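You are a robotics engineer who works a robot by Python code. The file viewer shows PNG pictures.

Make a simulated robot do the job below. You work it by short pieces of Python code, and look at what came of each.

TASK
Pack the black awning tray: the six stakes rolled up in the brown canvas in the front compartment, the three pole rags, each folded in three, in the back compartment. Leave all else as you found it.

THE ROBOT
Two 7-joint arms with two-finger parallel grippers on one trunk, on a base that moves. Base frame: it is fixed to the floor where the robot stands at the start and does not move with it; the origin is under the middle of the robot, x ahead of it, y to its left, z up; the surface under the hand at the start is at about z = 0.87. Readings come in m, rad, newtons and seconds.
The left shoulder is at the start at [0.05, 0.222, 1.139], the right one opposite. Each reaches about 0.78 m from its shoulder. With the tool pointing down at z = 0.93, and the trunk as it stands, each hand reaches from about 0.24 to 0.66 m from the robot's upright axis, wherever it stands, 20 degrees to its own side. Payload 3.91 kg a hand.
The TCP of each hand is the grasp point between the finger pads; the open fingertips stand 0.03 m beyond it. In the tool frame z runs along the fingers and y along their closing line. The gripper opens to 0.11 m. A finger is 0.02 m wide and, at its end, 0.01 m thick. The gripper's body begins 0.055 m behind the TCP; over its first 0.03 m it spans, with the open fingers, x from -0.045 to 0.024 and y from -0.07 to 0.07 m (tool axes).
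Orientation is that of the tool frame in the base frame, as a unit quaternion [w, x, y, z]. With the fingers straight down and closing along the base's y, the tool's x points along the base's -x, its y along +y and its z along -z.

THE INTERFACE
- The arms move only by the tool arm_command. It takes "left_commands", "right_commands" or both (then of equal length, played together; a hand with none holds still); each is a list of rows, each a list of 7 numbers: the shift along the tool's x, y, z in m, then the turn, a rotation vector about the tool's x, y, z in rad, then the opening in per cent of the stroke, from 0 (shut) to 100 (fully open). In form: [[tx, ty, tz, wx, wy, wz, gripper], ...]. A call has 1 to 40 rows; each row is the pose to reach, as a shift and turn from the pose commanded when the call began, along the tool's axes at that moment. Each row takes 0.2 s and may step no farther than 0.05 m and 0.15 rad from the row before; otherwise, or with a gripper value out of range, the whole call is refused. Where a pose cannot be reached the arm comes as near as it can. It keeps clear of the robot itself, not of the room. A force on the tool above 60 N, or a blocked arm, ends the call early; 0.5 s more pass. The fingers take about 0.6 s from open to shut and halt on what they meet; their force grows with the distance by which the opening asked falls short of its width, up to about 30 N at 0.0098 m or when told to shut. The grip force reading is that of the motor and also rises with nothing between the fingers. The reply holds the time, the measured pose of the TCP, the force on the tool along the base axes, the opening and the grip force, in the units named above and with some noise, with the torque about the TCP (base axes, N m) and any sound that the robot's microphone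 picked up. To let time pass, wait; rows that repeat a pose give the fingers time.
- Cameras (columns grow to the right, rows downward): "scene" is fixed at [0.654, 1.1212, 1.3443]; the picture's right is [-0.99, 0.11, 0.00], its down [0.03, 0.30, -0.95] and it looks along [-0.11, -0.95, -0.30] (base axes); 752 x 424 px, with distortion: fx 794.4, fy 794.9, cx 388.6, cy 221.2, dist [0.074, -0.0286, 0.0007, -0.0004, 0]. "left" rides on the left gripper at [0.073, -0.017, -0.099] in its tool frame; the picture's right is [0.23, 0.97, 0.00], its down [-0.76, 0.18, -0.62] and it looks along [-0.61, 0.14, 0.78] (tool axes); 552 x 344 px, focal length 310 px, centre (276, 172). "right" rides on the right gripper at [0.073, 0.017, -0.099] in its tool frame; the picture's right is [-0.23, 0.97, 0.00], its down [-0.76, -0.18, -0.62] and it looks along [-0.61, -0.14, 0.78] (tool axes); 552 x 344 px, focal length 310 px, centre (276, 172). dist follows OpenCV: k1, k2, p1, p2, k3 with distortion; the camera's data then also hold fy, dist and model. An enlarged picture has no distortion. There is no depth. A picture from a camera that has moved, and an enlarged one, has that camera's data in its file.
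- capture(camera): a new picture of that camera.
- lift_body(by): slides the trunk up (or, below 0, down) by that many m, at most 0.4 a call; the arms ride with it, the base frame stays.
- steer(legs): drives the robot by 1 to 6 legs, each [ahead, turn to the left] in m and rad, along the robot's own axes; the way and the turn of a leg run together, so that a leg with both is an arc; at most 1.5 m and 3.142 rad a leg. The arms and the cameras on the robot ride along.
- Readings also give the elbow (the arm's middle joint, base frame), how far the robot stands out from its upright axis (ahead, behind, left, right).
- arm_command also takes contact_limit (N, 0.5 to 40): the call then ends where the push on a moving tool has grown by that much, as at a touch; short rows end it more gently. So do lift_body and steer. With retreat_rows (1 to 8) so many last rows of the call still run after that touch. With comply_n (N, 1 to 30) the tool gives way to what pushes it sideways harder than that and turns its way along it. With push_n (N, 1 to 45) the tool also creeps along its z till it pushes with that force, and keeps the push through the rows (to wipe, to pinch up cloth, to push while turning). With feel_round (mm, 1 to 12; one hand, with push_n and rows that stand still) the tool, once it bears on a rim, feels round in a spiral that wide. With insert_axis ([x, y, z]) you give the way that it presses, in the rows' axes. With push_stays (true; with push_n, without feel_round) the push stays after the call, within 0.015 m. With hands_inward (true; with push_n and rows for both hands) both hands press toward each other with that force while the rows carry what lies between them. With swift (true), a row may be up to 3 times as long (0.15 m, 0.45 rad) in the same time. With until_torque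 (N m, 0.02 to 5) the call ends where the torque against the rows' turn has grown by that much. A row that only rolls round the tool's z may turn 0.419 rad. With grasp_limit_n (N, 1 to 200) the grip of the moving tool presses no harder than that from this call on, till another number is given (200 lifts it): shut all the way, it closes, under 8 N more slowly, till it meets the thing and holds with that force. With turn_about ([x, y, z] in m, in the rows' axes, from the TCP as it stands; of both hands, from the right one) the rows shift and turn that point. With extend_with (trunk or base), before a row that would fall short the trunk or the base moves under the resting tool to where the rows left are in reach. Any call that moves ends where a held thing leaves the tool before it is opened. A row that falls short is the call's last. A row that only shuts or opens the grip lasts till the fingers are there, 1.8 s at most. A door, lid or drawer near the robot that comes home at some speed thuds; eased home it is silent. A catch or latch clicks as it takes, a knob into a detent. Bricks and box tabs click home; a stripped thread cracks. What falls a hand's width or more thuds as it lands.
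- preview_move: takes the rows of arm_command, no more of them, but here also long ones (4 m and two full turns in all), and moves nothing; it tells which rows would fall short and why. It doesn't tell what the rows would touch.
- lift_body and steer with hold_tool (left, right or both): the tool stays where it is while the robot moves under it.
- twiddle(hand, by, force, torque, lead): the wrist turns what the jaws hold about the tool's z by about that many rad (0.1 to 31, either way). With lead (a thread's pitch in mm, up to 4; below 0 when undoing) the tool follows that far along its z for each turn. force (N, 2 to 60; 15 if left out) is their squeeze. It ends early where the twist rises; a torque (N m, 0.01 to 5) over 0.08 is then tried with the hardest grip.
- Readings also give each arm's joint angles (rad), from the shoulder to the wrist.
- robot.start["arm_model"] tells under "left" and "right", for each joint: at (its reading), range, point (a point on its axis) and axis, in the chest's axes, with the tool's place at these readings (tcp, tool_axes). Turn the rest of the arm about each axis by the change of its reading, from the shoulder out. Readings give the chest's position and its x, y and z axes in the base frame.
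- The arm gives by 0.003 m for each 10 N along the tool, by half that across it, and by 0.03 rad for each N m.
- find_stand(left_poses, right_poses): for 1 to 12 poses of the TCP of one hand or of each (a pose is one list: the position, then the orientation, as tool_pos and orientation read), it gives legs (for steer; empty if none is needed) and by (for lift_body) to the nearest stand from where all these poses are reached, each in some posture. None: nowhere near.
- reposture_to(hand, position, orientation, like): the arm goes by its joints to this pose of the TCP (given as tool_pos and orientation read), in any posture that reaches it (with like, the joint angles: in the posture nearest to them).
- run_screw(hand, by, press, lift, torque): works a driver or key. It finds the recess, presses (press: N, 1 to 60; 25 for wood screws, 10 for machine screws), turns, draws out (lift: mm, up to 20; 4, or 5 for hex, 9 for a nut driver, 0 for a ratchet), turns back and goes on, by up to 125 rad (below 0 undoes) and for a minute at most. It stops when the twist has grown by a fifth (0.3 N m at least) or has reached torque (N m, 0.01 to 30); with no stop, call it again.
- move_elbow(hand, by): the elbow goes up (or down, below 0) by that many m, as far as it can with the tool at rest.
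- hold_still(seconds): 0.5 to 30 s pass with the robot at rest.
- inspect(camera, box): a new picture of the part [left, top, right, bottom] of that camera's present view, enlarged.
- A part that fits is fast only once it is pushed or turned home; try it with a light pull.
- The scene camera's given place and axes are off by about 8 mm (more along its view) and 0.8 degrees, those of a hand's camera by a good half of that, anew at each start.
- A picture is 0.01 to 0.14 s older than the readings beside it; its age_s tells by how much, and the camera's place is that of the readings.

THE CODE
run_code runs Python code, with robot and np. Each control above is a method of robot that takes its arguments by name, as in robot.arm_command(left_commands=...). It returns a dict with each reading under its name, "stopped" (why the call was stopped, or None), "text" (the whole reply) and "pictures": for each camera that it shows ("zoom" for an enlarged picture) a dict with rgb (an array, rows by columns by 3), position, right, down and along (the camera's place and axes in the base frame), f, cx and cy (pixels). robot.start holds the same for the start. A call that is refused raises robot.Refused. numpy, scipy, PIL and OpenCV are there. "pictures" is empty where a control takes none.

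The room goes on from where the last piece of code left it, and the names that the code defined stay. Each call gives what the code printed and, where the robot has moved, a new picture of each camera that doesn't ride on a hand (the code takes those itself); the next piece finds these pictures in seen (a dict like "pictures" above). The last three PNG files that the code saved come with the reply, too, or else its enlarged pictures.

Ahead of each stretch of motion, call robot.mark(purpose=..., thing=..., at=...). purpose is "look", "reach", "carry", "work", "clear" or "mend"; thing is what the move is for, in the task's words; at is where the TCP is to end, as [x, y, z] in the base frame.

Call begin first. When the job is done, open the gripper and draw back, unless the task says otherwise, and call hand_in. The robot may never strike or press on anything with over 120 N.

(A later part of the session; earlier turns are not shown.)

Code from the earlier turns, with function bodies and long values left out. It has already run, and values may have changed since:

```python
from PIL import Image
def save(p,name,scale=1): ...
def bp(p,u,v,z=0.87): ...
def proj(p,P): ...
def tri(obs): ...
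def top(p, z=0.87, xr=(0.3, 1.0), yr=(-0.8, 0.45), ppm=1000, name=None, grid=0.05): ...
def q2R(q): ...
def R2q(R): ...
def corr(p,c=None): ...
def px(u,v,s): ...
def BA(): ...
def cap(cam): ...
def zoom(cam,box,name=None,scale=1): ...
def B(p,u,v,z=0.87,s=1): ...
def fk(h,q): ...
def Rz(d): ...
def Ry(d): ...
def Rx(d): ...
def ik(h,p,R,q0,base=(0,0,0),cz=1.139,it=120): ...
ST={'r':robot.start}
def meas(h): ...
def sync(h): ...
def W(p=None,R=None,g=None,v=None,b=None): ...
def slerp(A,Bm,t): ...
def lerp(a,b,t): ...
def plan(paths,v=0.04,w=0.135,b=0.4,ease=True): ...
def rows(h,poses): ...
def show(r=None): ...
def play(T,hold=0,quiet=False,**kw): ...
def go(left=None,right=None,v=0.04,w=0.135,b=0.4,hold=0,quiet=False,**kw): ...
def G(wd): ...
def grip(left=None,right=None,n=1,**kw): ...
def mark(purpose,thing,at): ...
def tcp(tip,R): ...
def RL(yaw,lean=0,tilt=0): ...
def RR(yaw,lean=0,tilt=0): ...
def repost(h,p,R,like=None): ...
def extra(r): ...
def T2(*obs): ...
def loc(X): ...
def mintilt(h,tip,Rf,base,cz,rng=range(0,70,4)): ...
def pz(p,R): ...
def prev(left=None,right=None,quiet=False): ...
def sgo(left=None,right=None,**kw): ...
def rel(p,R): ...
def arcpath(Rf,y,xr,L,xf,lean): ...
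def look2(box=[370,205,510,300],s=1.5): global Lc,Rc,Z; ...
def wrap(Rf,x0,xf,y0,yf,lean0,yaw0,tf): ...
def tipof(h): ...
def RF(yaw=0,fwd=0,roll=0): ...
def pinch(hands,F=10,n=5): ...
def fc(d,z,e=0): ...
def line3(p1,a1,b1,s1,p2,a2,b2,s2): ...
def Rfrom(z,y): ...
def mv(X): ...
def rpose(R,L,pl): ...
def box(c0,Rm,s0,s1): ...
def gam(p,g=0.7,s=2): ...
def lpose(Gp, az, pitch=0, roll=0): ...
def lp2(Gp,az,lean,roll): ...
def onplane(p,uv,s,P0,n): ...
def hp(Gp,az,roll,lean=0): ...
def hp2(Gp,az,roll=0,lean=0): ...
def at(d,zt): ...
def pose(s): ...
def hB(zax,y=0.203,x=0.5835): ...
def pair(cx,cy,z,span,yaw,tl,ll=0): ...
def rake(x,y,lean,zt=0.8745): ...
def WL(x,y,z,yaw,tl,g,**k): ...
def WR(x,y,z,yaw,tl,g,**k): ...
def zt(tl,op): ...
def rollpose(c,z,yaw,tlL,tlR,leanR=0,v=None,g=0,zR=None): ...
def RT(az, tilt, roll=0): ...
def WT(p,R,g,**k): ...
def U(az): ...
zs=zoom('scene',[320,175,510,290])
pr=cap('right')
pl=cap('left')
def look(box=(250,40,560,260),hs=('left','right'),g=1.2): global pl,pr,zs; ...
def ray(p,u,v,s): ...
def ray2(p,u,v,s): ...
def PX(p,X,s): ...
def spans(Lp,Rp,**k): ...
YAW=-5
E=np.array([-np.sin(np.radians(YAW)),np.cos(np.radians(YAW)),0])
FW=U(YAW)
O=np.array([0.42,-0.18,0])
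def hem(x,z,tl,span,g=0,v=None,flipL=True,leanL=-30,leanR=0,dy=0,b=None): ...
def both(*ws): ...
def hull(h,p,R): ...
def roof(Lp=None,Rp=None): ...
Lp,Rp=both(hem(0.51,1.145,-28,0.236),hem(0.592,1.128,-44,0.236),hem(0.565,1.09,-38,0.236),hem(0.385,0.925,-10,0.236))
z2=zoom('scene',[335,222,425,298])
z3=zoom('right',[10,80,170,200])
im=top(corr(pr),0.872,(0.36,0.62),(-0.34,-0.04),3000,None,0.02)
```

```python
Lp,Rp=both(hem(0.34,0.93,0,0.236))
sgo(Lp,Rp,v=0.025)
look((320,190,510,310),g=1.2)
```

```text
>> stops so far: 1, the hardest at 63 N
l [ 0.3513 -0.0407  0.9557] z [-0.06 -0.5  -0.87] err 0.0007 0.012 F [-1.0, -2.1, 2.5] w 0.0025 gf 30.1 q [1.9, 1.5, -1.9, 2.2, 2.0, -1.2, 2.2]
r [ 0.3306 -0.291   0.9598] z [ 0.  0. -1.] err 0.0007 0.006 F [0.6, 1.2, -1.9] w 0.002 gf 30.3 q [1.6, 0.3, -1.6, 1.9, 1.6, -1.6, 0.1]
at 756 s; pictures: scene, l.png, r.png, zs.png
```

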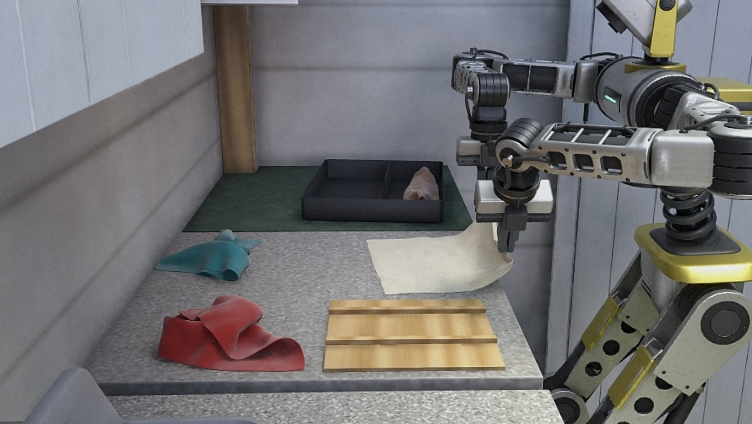

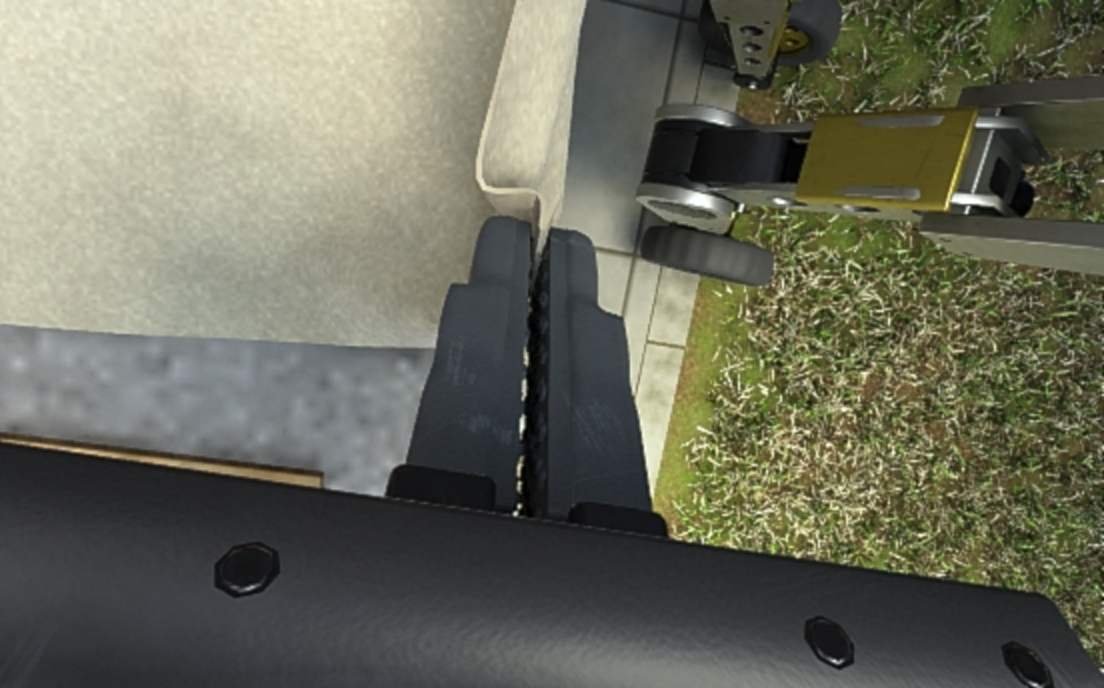

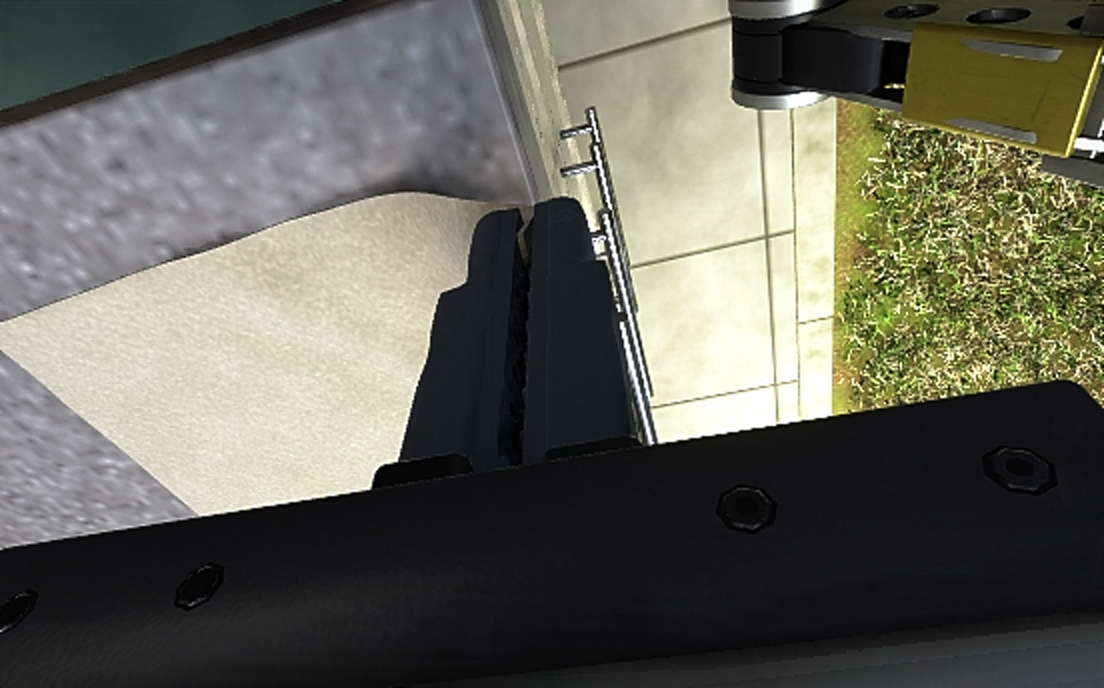

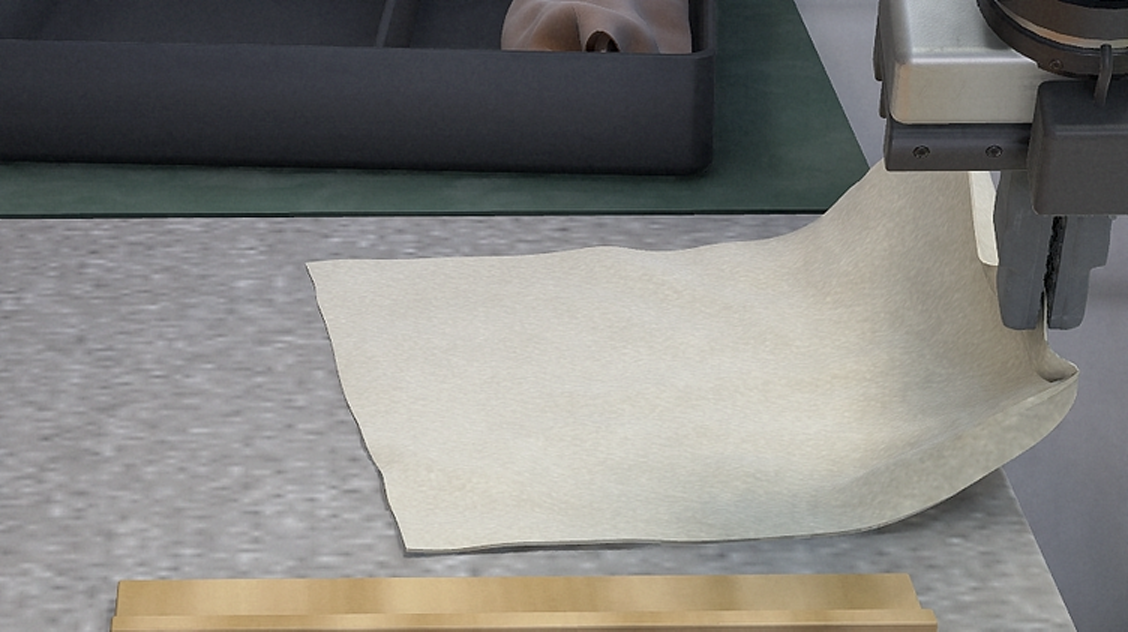

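```python
cA=B(zs,406,550,0.872,1.5); cB=B(zs,306,263,0.872,1.5); print(cA,cB,np.linalg.norm(cA-cB))
print('right hem',B(pr,0,322,0.872,2),B(pr,150,270,0.872,2),B(pr,290,222,0.872,2),'far hem',B(pr,0,352,0.872,2),B(pr,197,515,0.872,2))
print('left hem',B(pl,0,324,0.872,2),B(pl,200,337,0.872,2),B(zs,800,535,0.872,1.5))
print('rack corner',B(pl,322,472,0.875,2),B(zs,910,574,0.875,1.5))
print(tipof('left'),tipof('right'))
```

```text
[ 0.5456 -0.0169  0.872 ] [ 0.5561 -0.2827  0.872 ] 0.2660073119295784
right hem [ 0.542 -0.292  0.872] [ 0.4738 -0.293   0.872 ] [ 0.4176 -0.2937  0.872 ] far hem [ 0.5541 -0.281   0.872 ] [ 0.5496 -0.1722  0.872 ]
left hem [ 0.495  -0.0196  0.872 ] [ 0.4409 -0.0208  0.872 ] [ 0.4283 -0.0179  0.872 ]
rack corner [0.4027 0.0183 0.875 ] [0.4036 0.0212 0.875 ]
[ 0.3505888  -0.05547657  0.93      ] [ 0.33002005 -0.29057851  0.93      ]
at 756 s; pictures: none, as the robot has not moved
```

```python
def frame(yaw,o):
    global YAW,E,FW,O
    YAW=yaw; E=U(yaw+90); FW=U(yaw); O=np.array([o[0],o[1],0.])
frame(2.5,(0.42,-0.162))
Lp,Rp=both(hem(0.385,0.945,8,0.238),hem(0.435,0.92,18,0.240,leanL=-33),hem(0.447,0.884,22,0.242,leanL=-35,v=0.025))
roof(Lp,Rp)
mark('work','white pole rag, first fold',Rp[-1]['p'])
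sgo(Lp,Rp,v=0.03)
look((340,190,510,310),g=1.2)
```

```text
left max x above 1.275: 0.000  max z beyond 0.55: 1.064  min z of body 0.898
right max x above 1.275: 0.000  max z beyond 0.55: 1.166  min z of body 0.937
>> stops so far: 1, the hardest at 63 N
l [ 0.4496 -0.0238  0.9082] z [-0.29 -0.59 -0.75] err 0.0021 0.012 F [-3.6, -4.8, 8.2] w 0.0025 gf 30.2 q [1.7, 1.1, -2.1, 1.5, 2.4, -1.3, 2.0]
r [ 0.4641 -0.2817  0.9111] z [-0.37 -0.01 -0.93] err 0.0011 0.006 F [-1.9, 2.7, 1.1] w 0.002 gf 30.2 q [1.5, -0.1, -1.6, 0.8, 1.8, -1.8, -0.8]
at 758 s; pictures: scene, l.png, r.png, zs.png
```

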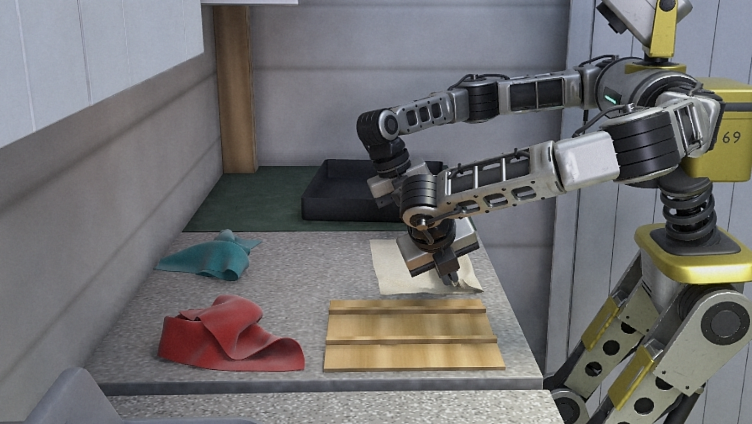

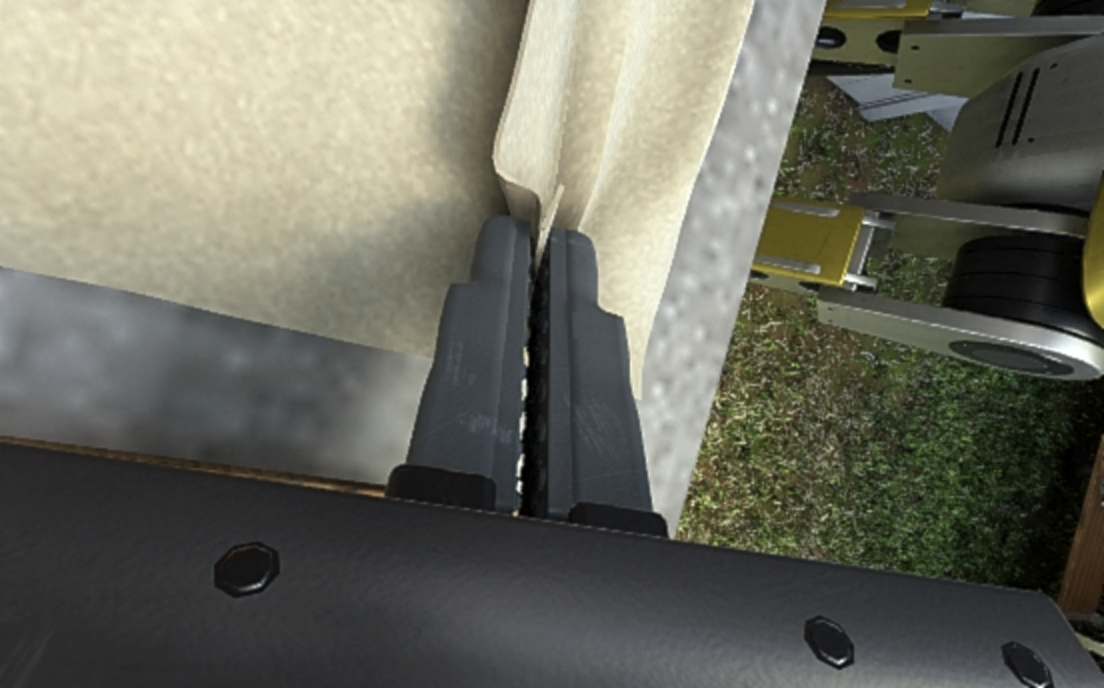

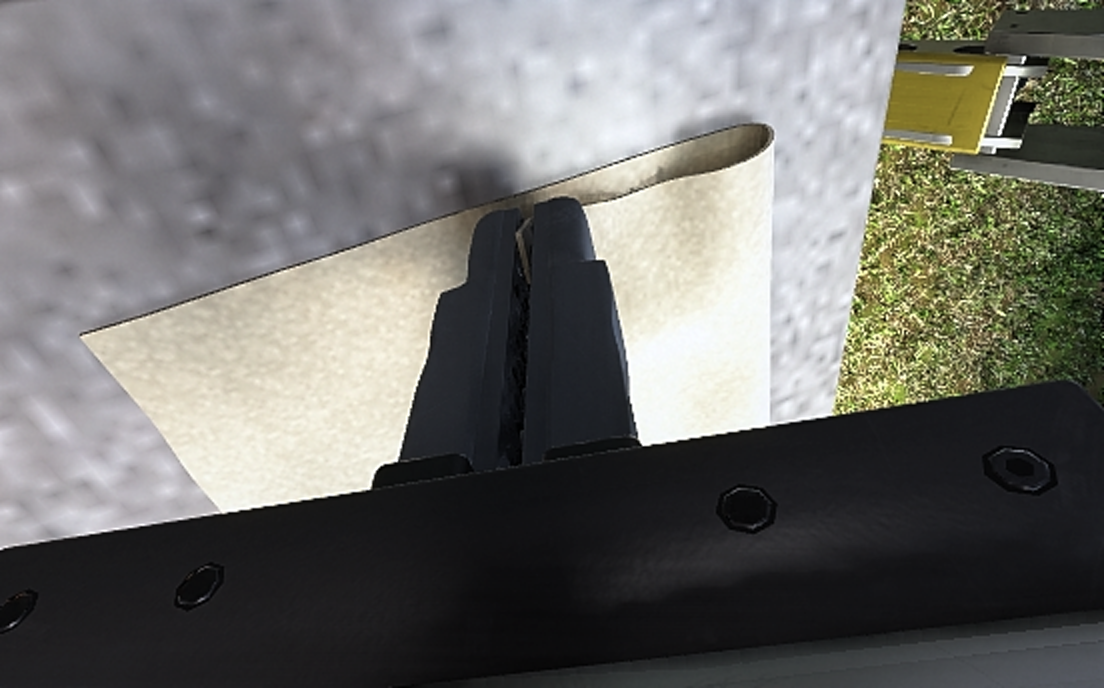

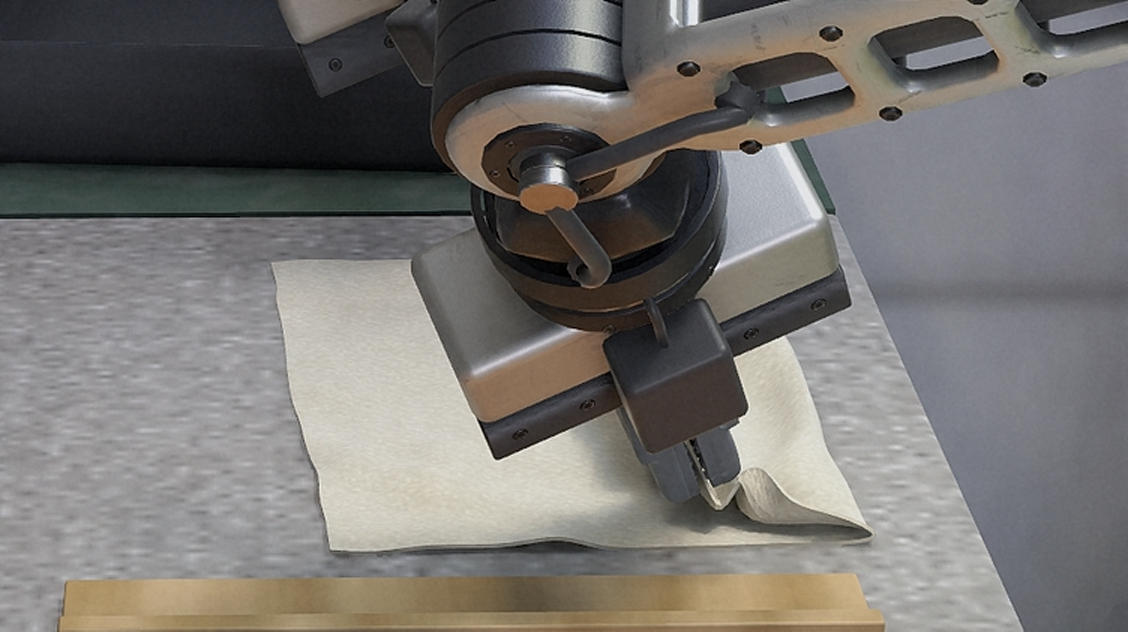

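```python
print('left fold',B(zs,872,536,0.875,1.5),T2((zs,872,536,1.5),(pl,641,398,2)),'right fold',B(pr,773,135,0.878,2),B(pr,770,400,0.878,2))
print('A',B(zs,330,550,0.872,1.5),'B',B(pr,80,334,0.872,2))
z2=zoom('scene',[420,255,490,300]); Image.fromarray(gam(z2,0.9,1.5)).save('z2.png')
```

```text
left fold [ 0.3932 -0.0066  0.875 ] (array([ 0.3909, -0.0137,  0.8726]), array([0.0009, 0.0009])) right fold [ 0.3868 -0.2852  0.878 ] [ 0.3858 -0.1931  0.878 ]
A [ 0.5524 -0.0175  0.872 ] B [ 0.5478 -0.2931  0.872 ]
at 758 s; pictures: z2.png
```

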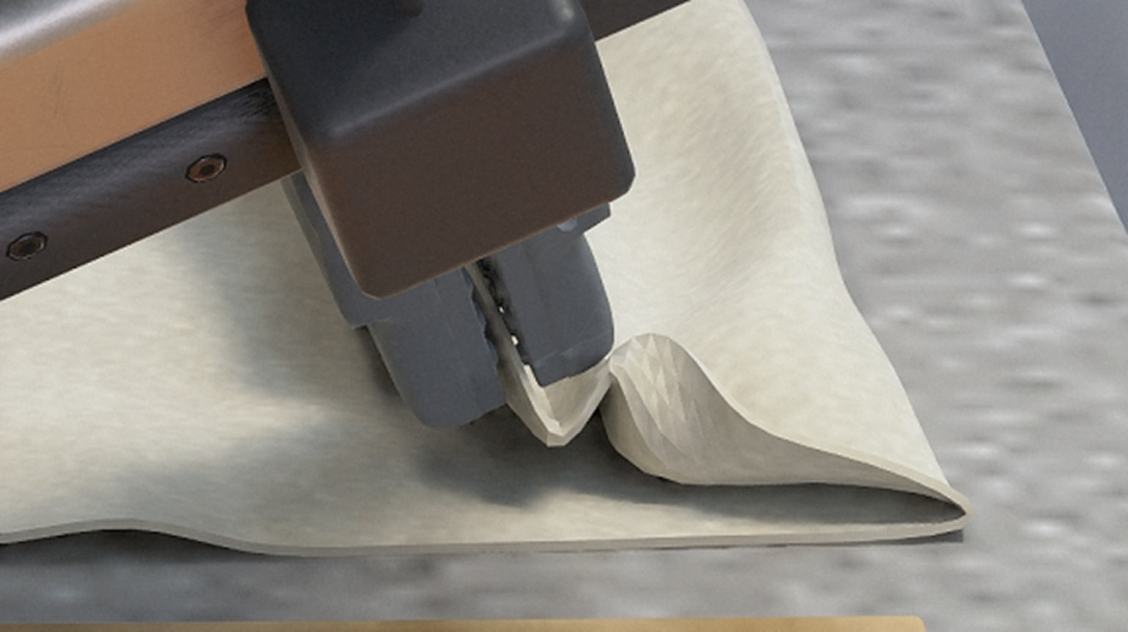

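```python
l1,r1=hem(0.468,0.885,22,0.246,leanL=-33,v=0.02); _,r1=hem(0.449,0.883,22,0.242,v=0.02)
l2,_=hem(0.472,0.884,18,0.246,g=G(0.014),leanL=-28,v=0.02); _,r2=hem(0.455,0.882,18,0.242,g=G(0.014),v=0.02)
l3,r3=hem(0.505,0.882,8,0.246,g=G(0.016),leanL=-12,v=0.025)
frame(-1,(0.42,-0.155))
l4,r4=hem(0.535,0.905,2,0.246,g=G(0.036),leanL=0)
sgo([l1,l2,l3,l4],[r1,r2,r3,r4],b=0.25)
look((340,190,510,310),g=1.2)
```

```text
>> stops so far: 1, the hardest at 63 N
l [ 0.5371 -0.0341  0.9342] z [-0.04  0.   -1.  ] err 0.0013 0.010 F [-1.7, 1.6, 0.4] w 0.0355 gf 0.1 q [1.9, 0.8, -2.2, 1.4, 1.9, -1.3, 2.2]
r [ 0.5348 -0.2811  0.9345] z [-0.04 -0.   -1.  ] err 0.0015 0.003 F [-1.6, -0.9, -0.1] w 0.0355 gf 0.1 q [1.6, -0.1, -1.6, 0.8, 1.6, -1.6, -0.8]
at 760 s; pictures: scene, l.png, r.png, zs.png
```

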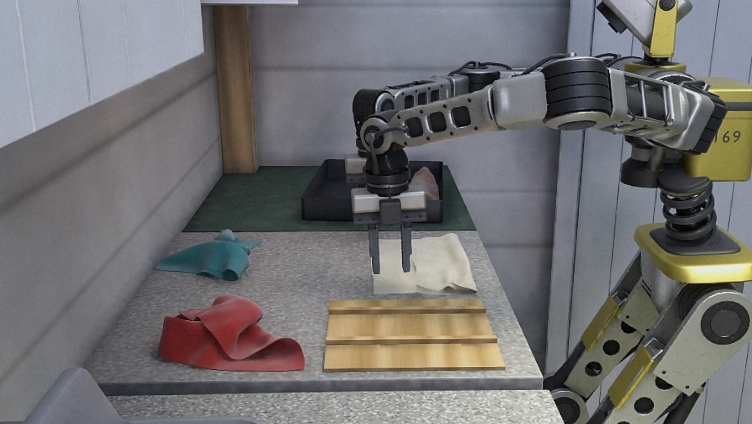

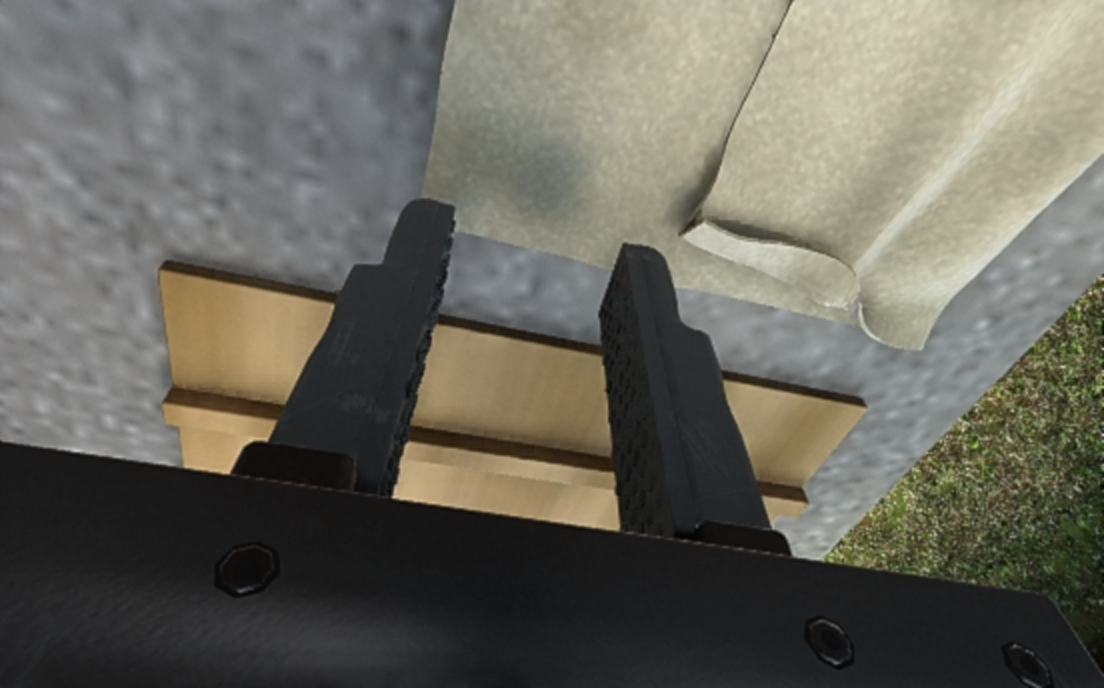

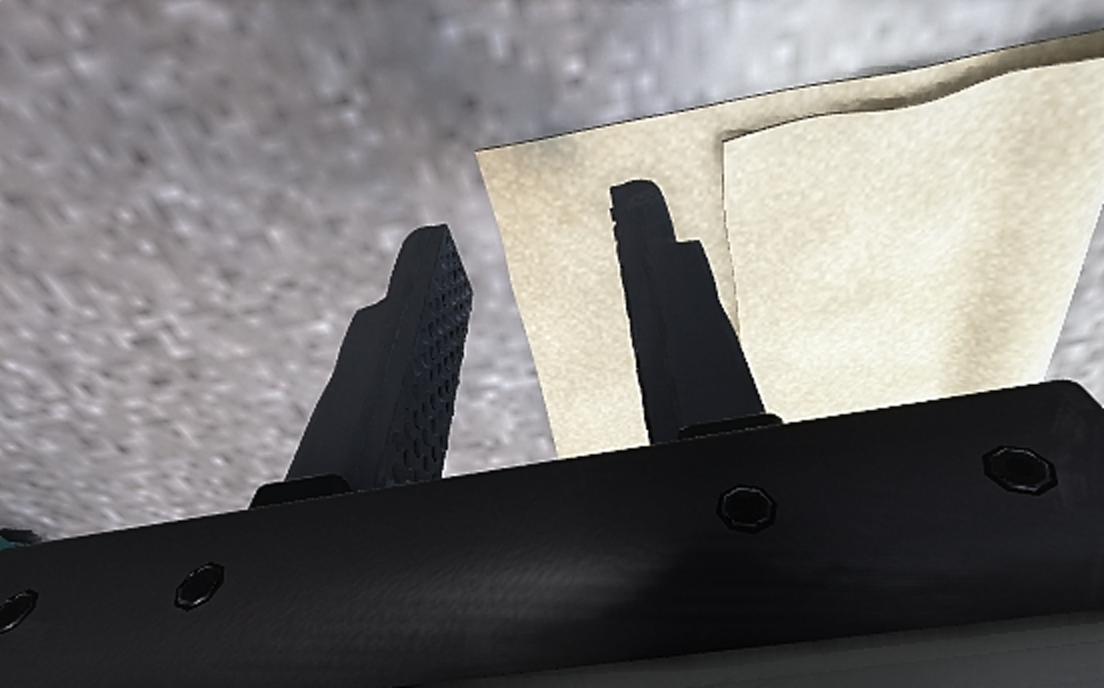

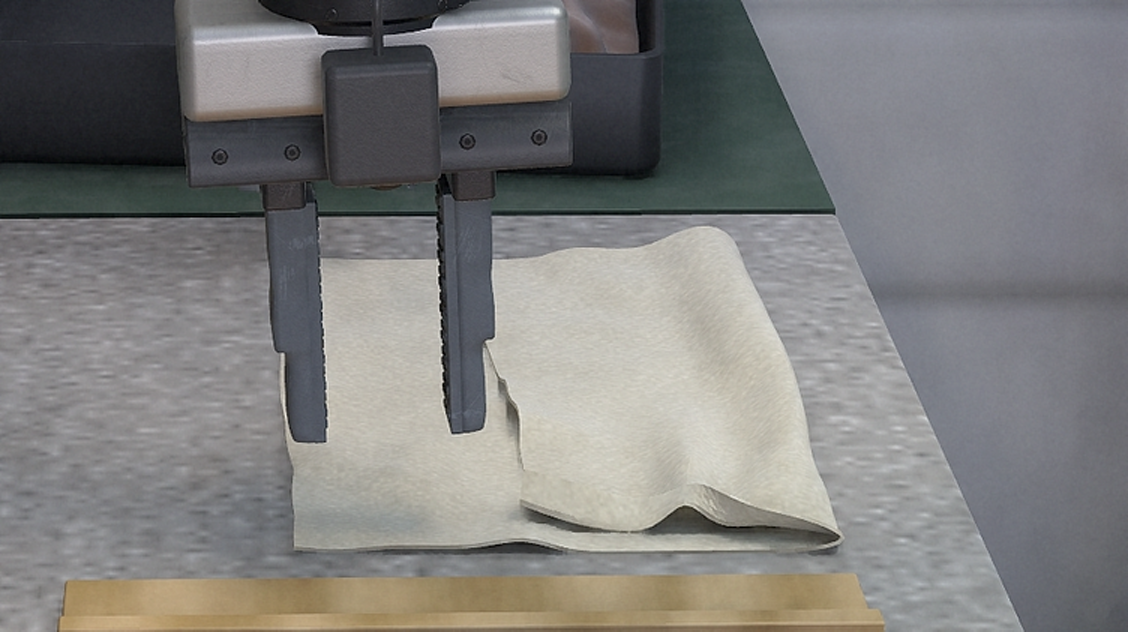

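```python
cA=B(zs,295,550,0.872,1.5); cB=B(pr,475,150,0.872,2)
print('A',cA,B(pl,425,190,0.872,2),B(pl,458,232,0.872,2),'B',cB,B(pr,555,458,0.872,2))
print('flap L',T2((pl,681,235,2),(zs,522,502,1.5)),B(pl,790,0,0.876,2),'flap R',B(pr,724,141,0.874,2),B(pr,740,330,0.874,2))
print('fold L',T2((pl,922,348,2),(zs,843,540,1.5)),B(pl,1100,158,0.878,2),'fold R',B(pr,1100,210,0.878,2),B(pr,1050,378,0.878,2))
im1=top(corr(pl),0.873,(0.36,0.60),(-0.16,0.02),3000,None,0.02); im2=top(corr(pr),0.873,(0.36,0.60),(-0.32,-0.16),3000,None,0.02)
Image.fromarray(((np.hstack([im1,im2])/255.)**1.3*255).astype(np.uint8)).save('t.png')
```

```text
A [ 0.5626 -0.0184  0.872 ] [ 0.5622 -0.0297  0.872 ] [ 0.5524 -0.0191  0.872 ] B [ 0.5472 -0.2946  0.872 ] [ 0.556  -0.1751  0.872 ]
flap L (array([ 0.4939, -0.033 ,  0.8787]), array([0.0003, 0.0003])) [ 0.4894 -0.0902  0.876 ] flap R [ 0.485  -0.2811  0.874 ] [ 0.4849 -0.2188  0.874 ]
fold L (array([ 0.4017, -0.0065,  0.8743]), array([0.0003, 0.0003])) [ 0.3961 -0.0737  0.878 ] fold R [ 0.3872 -0.2369  0.878 ] [ 0.3858 -0.1734  0.878 ]
at 760 s; pictures: t.png
```

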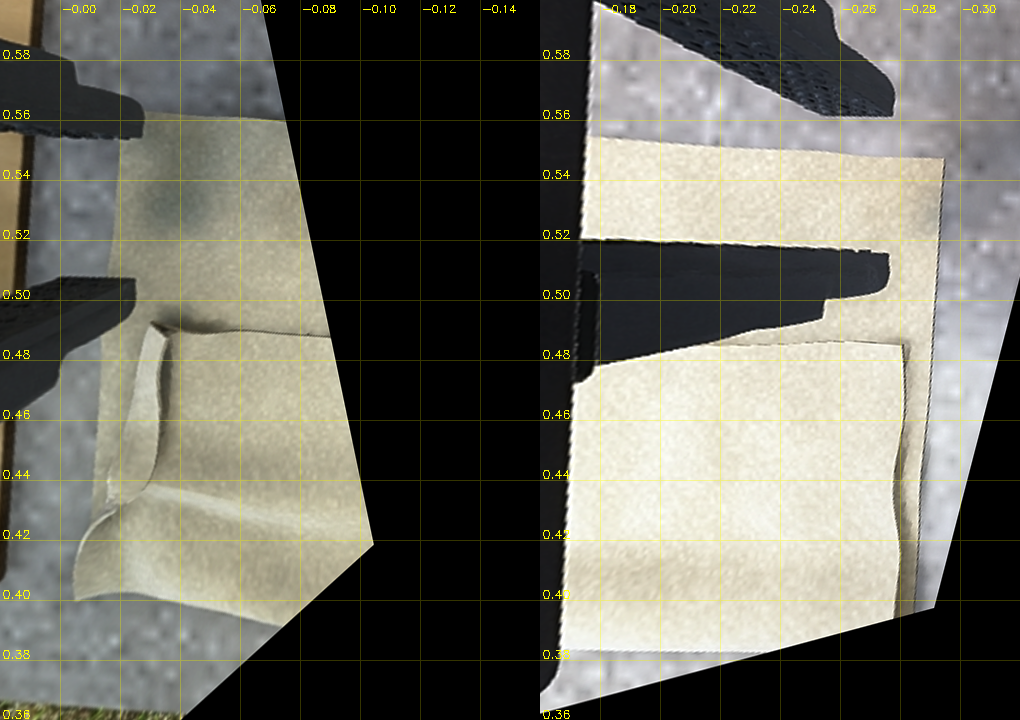

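```python
def LF(x,y,z,tl,g,lean=0,yaw=-2,**k): return WL(x,y,z,180+yaw,-tl,g,lean=lean,**k)
Lp=[LF(0.435,-0.07,0.903,0,0),LF(0.422,-0.07,0.8795,0,0,v=0.02,b=0.1),LF(0.396,-0.07,0.8795,0,0,v=0.012,b=0.1),LF(0.40,-0.065,0.905,0,G(0.005))]
Rp=[WR(0.425,-0.262,0.903,-2,0,0),WR(0.41,-0.26,0.881,-2,0,0,v=0.02,b=0.1),WR(0.383,-0.26,0.881,-2,0,0,v=0.012,b=0.1),WR(0.387,-0.263,0.905,-2,0,G(0.005))]
mark('work','white pole rag, evening the first fold',Rp[2]['p'])
sgo(Lp,Rp)
look((340,190,510,310),g=1.2)
```

```text
>> stops so far: 1, the hardest at 63 N
l [ 0.3988 -0.065   0.9348] z [-0.  0. -1.] err 0.0012 0.005 F [-0.9, -0.1, -0.9] w 0.004 gf 0.1 q [2.0, 1.0, -2.1, 2.1, 1.7, -1.3, 2.7]
r [ 0.388  -0.2639  0.9345] z [-0. -0. -1.] err 0.0014 0.009 F [-1.0, 0.8, -0.6] w 0.004 gf 0.0 q [1.6, 0.1, -1.6, 1.6, 1.6, -1.5, -0.1]
at 762 s; pictures: scene, l.png, r.png, zs.png
```

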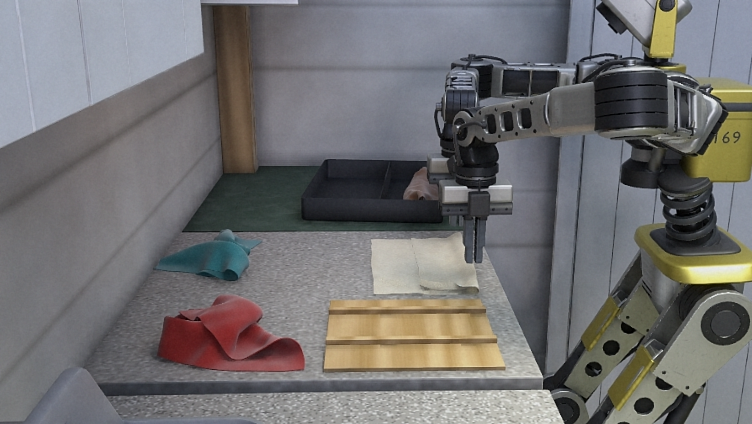

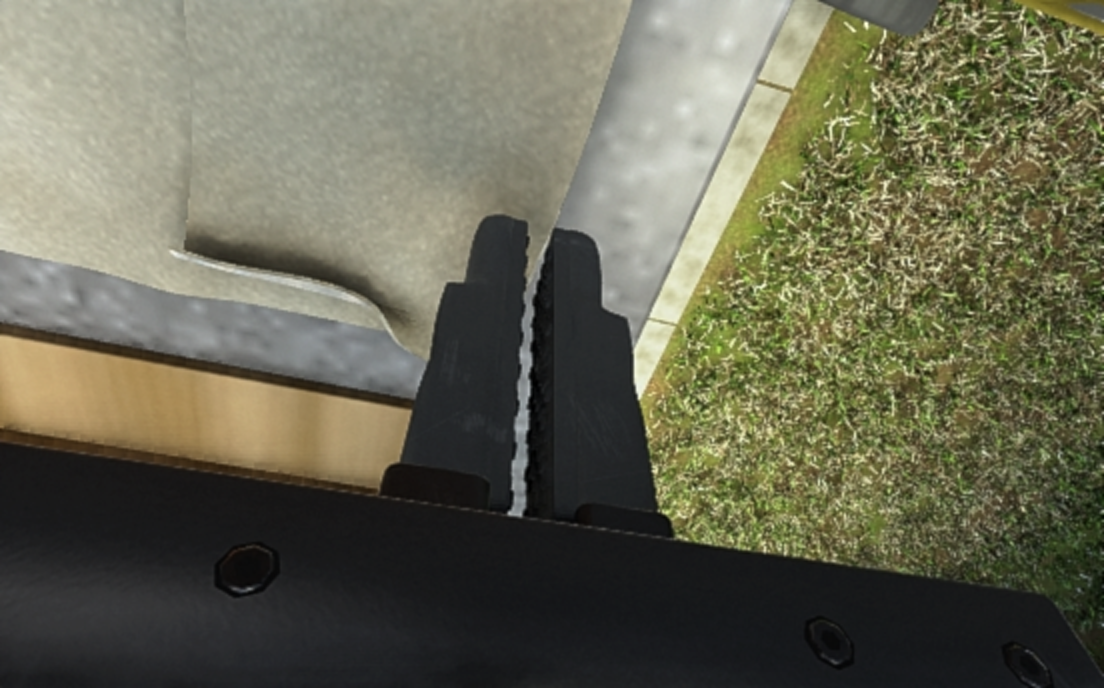

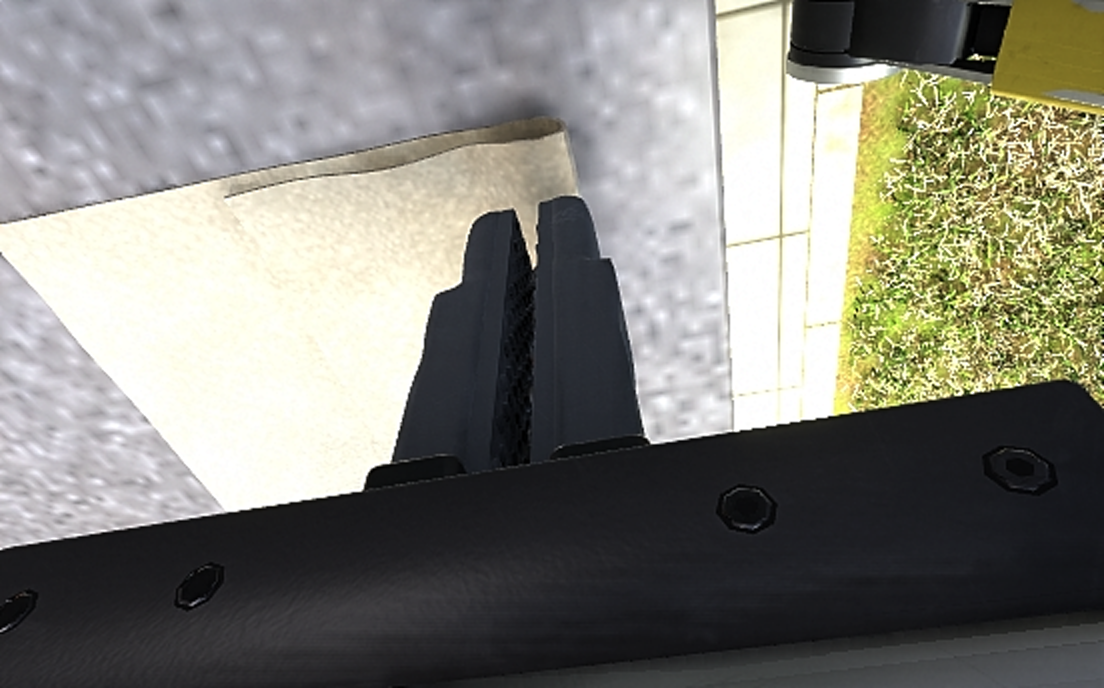

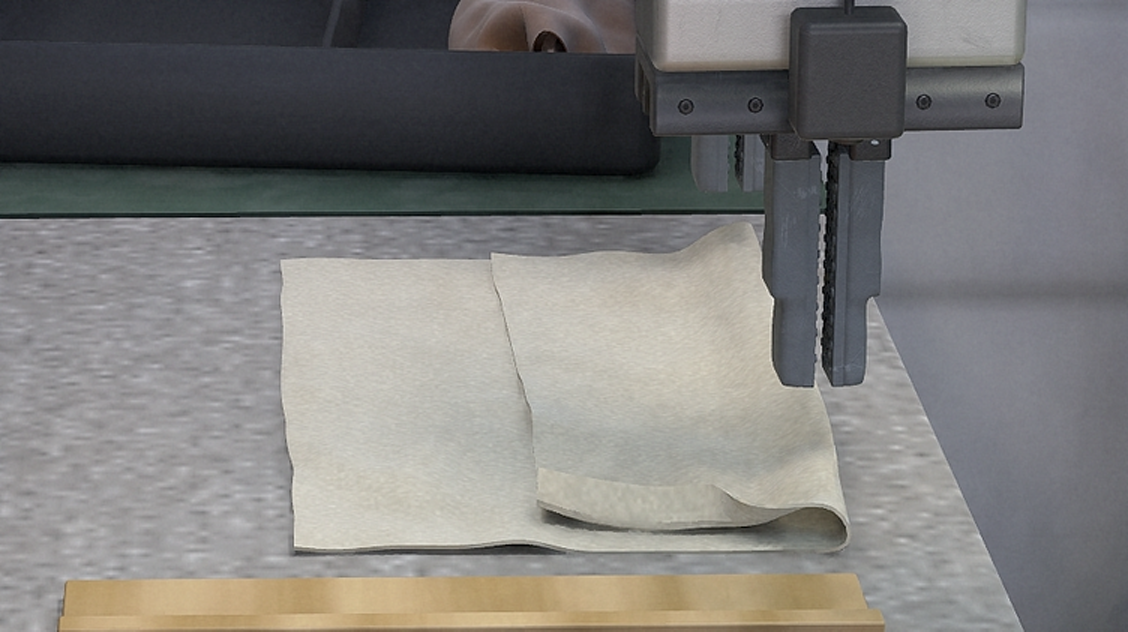

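```python
cA=B(zs,295,549,0.872,1.5); cB=B(zs,281,259,0.872,1.5)
print('A',cA,'B',cB,B(pr,0,223,0.872,2),B(pr,0,252,0.872,2),B(pr,222,511,0.872,2))
print('flap L',B(pl,186,245,0.875,2),B(pl,186,0,0.875,2),'flap R',B(pr,224,197,0.874,2),B(zs,491,254,0.874,1.5))
print('fold L',B(zs,850,532,0.877,1.5),B(pl,555,225,0.878,2),B(pl,630,0,0.878,2),'fold R',B(pr,568,130,0.878,2),B(pr,580,195,0.878,2))
```

```text
A [ 0.5625 -0.0191  0.872 ] B [ 0.5459 -0.2862  0.872 ] [ 0.5373 -0.2935  0.872 ] [ 0.5447 -0.286   0.872 ] [ 0.5539 -0.1631  0.872 ]
flap L [ 0.489  -0.0329  0.875 ] [ 0.4793 -0.0953  0.875 ] flap R [ 0.4712 -0.2841  0.874 ] [ 0.4718 -0.2793  0.874 ]
fold L [ 0.4001 -0.0054  0.877 ] [ 0.3918 -0.0598  0.878 ] [ 0.3867 -0.1142  0.878 ] fold R [ 0.3776 -0.2782  0.878 ] [ 0.3789 -0.261   0.878 ]
at 762 s; pictures: none, as the robot has not moved
```

```python
frame(-3.7,(0.5535-0.0,-0.157))
O0=O.copy()
def hemd(d,z,tl,span,**k):
    k.setdefault('leanL',0); return hem(O[0]+d,z,tl,span,**k)
Lp,Rp=both(hemd(-0.03,0.905,1,0.246,g=G(0.035)),hemd(-0.0145,0.89,2,0.248,g=G(0.035)),hemd(-0.0145,0.8725,2,0.248,g=G(0.035),v=0.02))
mark('reach','white pole rag, far hem',Rp[-1]['p'])
sgo(Lp,Rp,quiet=True)
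look((340,190,510,310),g=1.2)
```

```text
>> stops so far: 1, the hardest at 63 N
at 764 s; pictures: scene, l.png, r.png, zs.png
```

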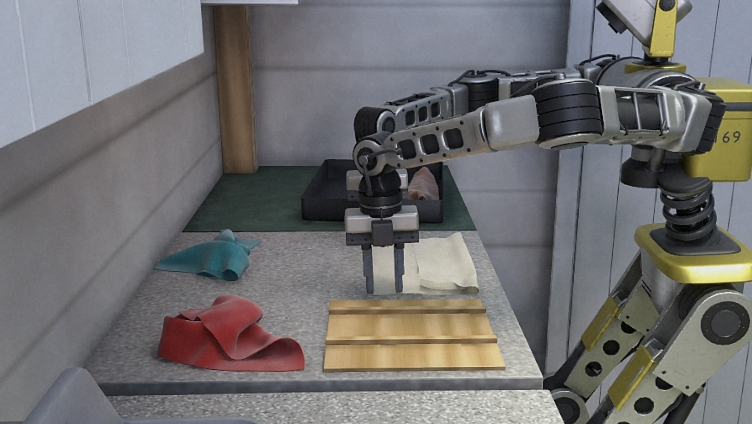

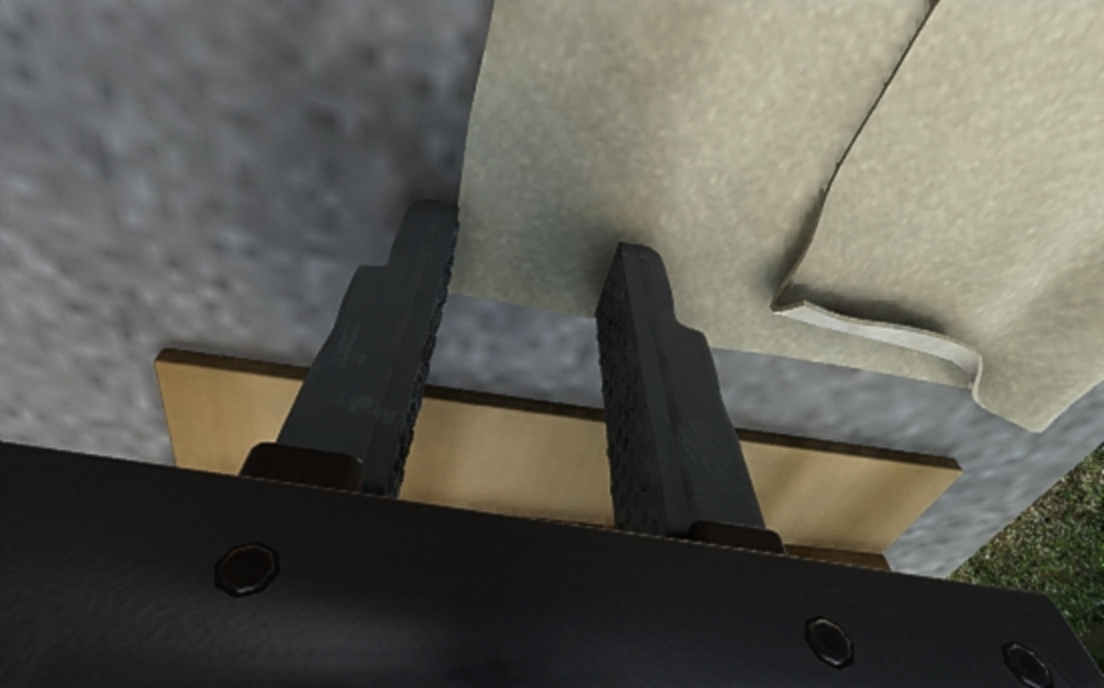

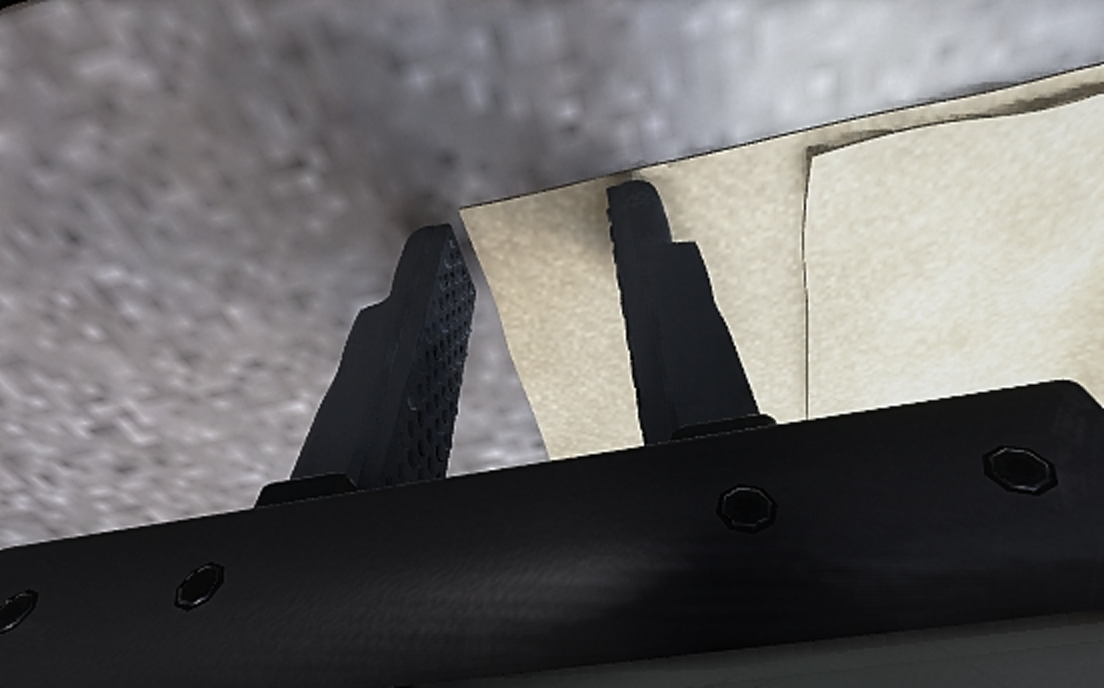

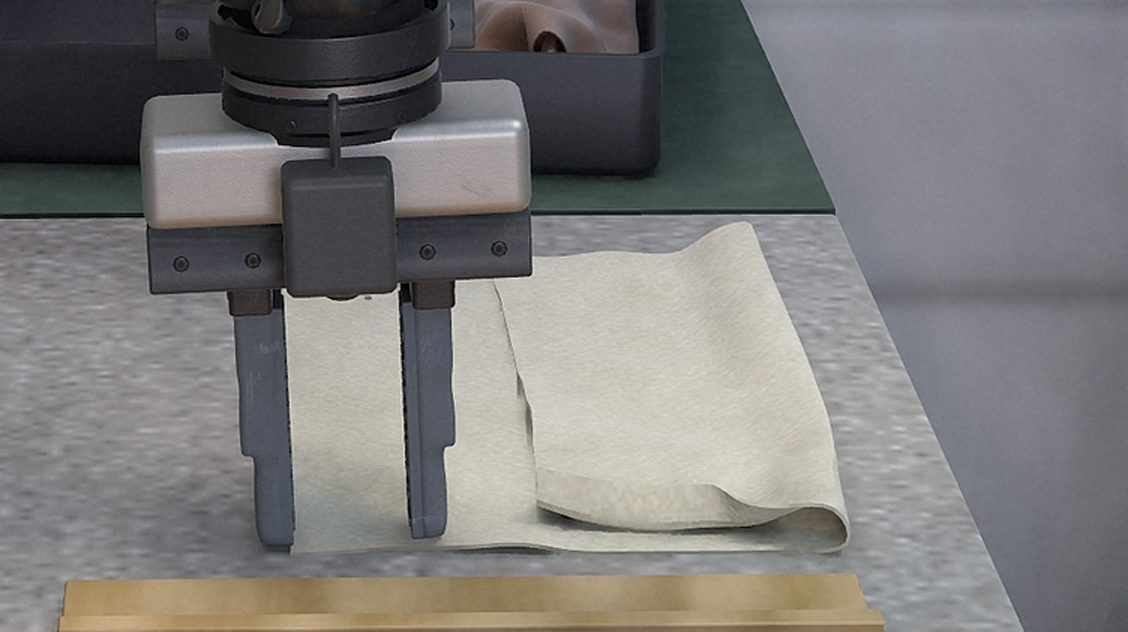

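```python
pinch(['left','right'],9,4)
look((340,190,510,310),g=1.2)
```

```text
>> stops so far: 1, the hardest at 63 N
l [ 0.5468 -0.033   0.9008] z [-0.04  0.   -1.  ] err 0.0071 0.002 F [-3.6, 0.1, 9.0] w 0.0 gf 23.5 q [1.8, 0.8, -2.1, 1.4, 1.8, -1.3, 2.1]
r [ 0.532  -0.2814  0.9011] z [-0.03  0.   -1.  ] err 0.0061 0.005 F [-1.9, -0.8, 7.7] w 0.0025 gf 29.6 q [1.5, -0.1, -1.6, 0.8, 1.6, -1.5, -0.7]
at 766 s; pictures: scene, l.png, r.png, zs.png
```

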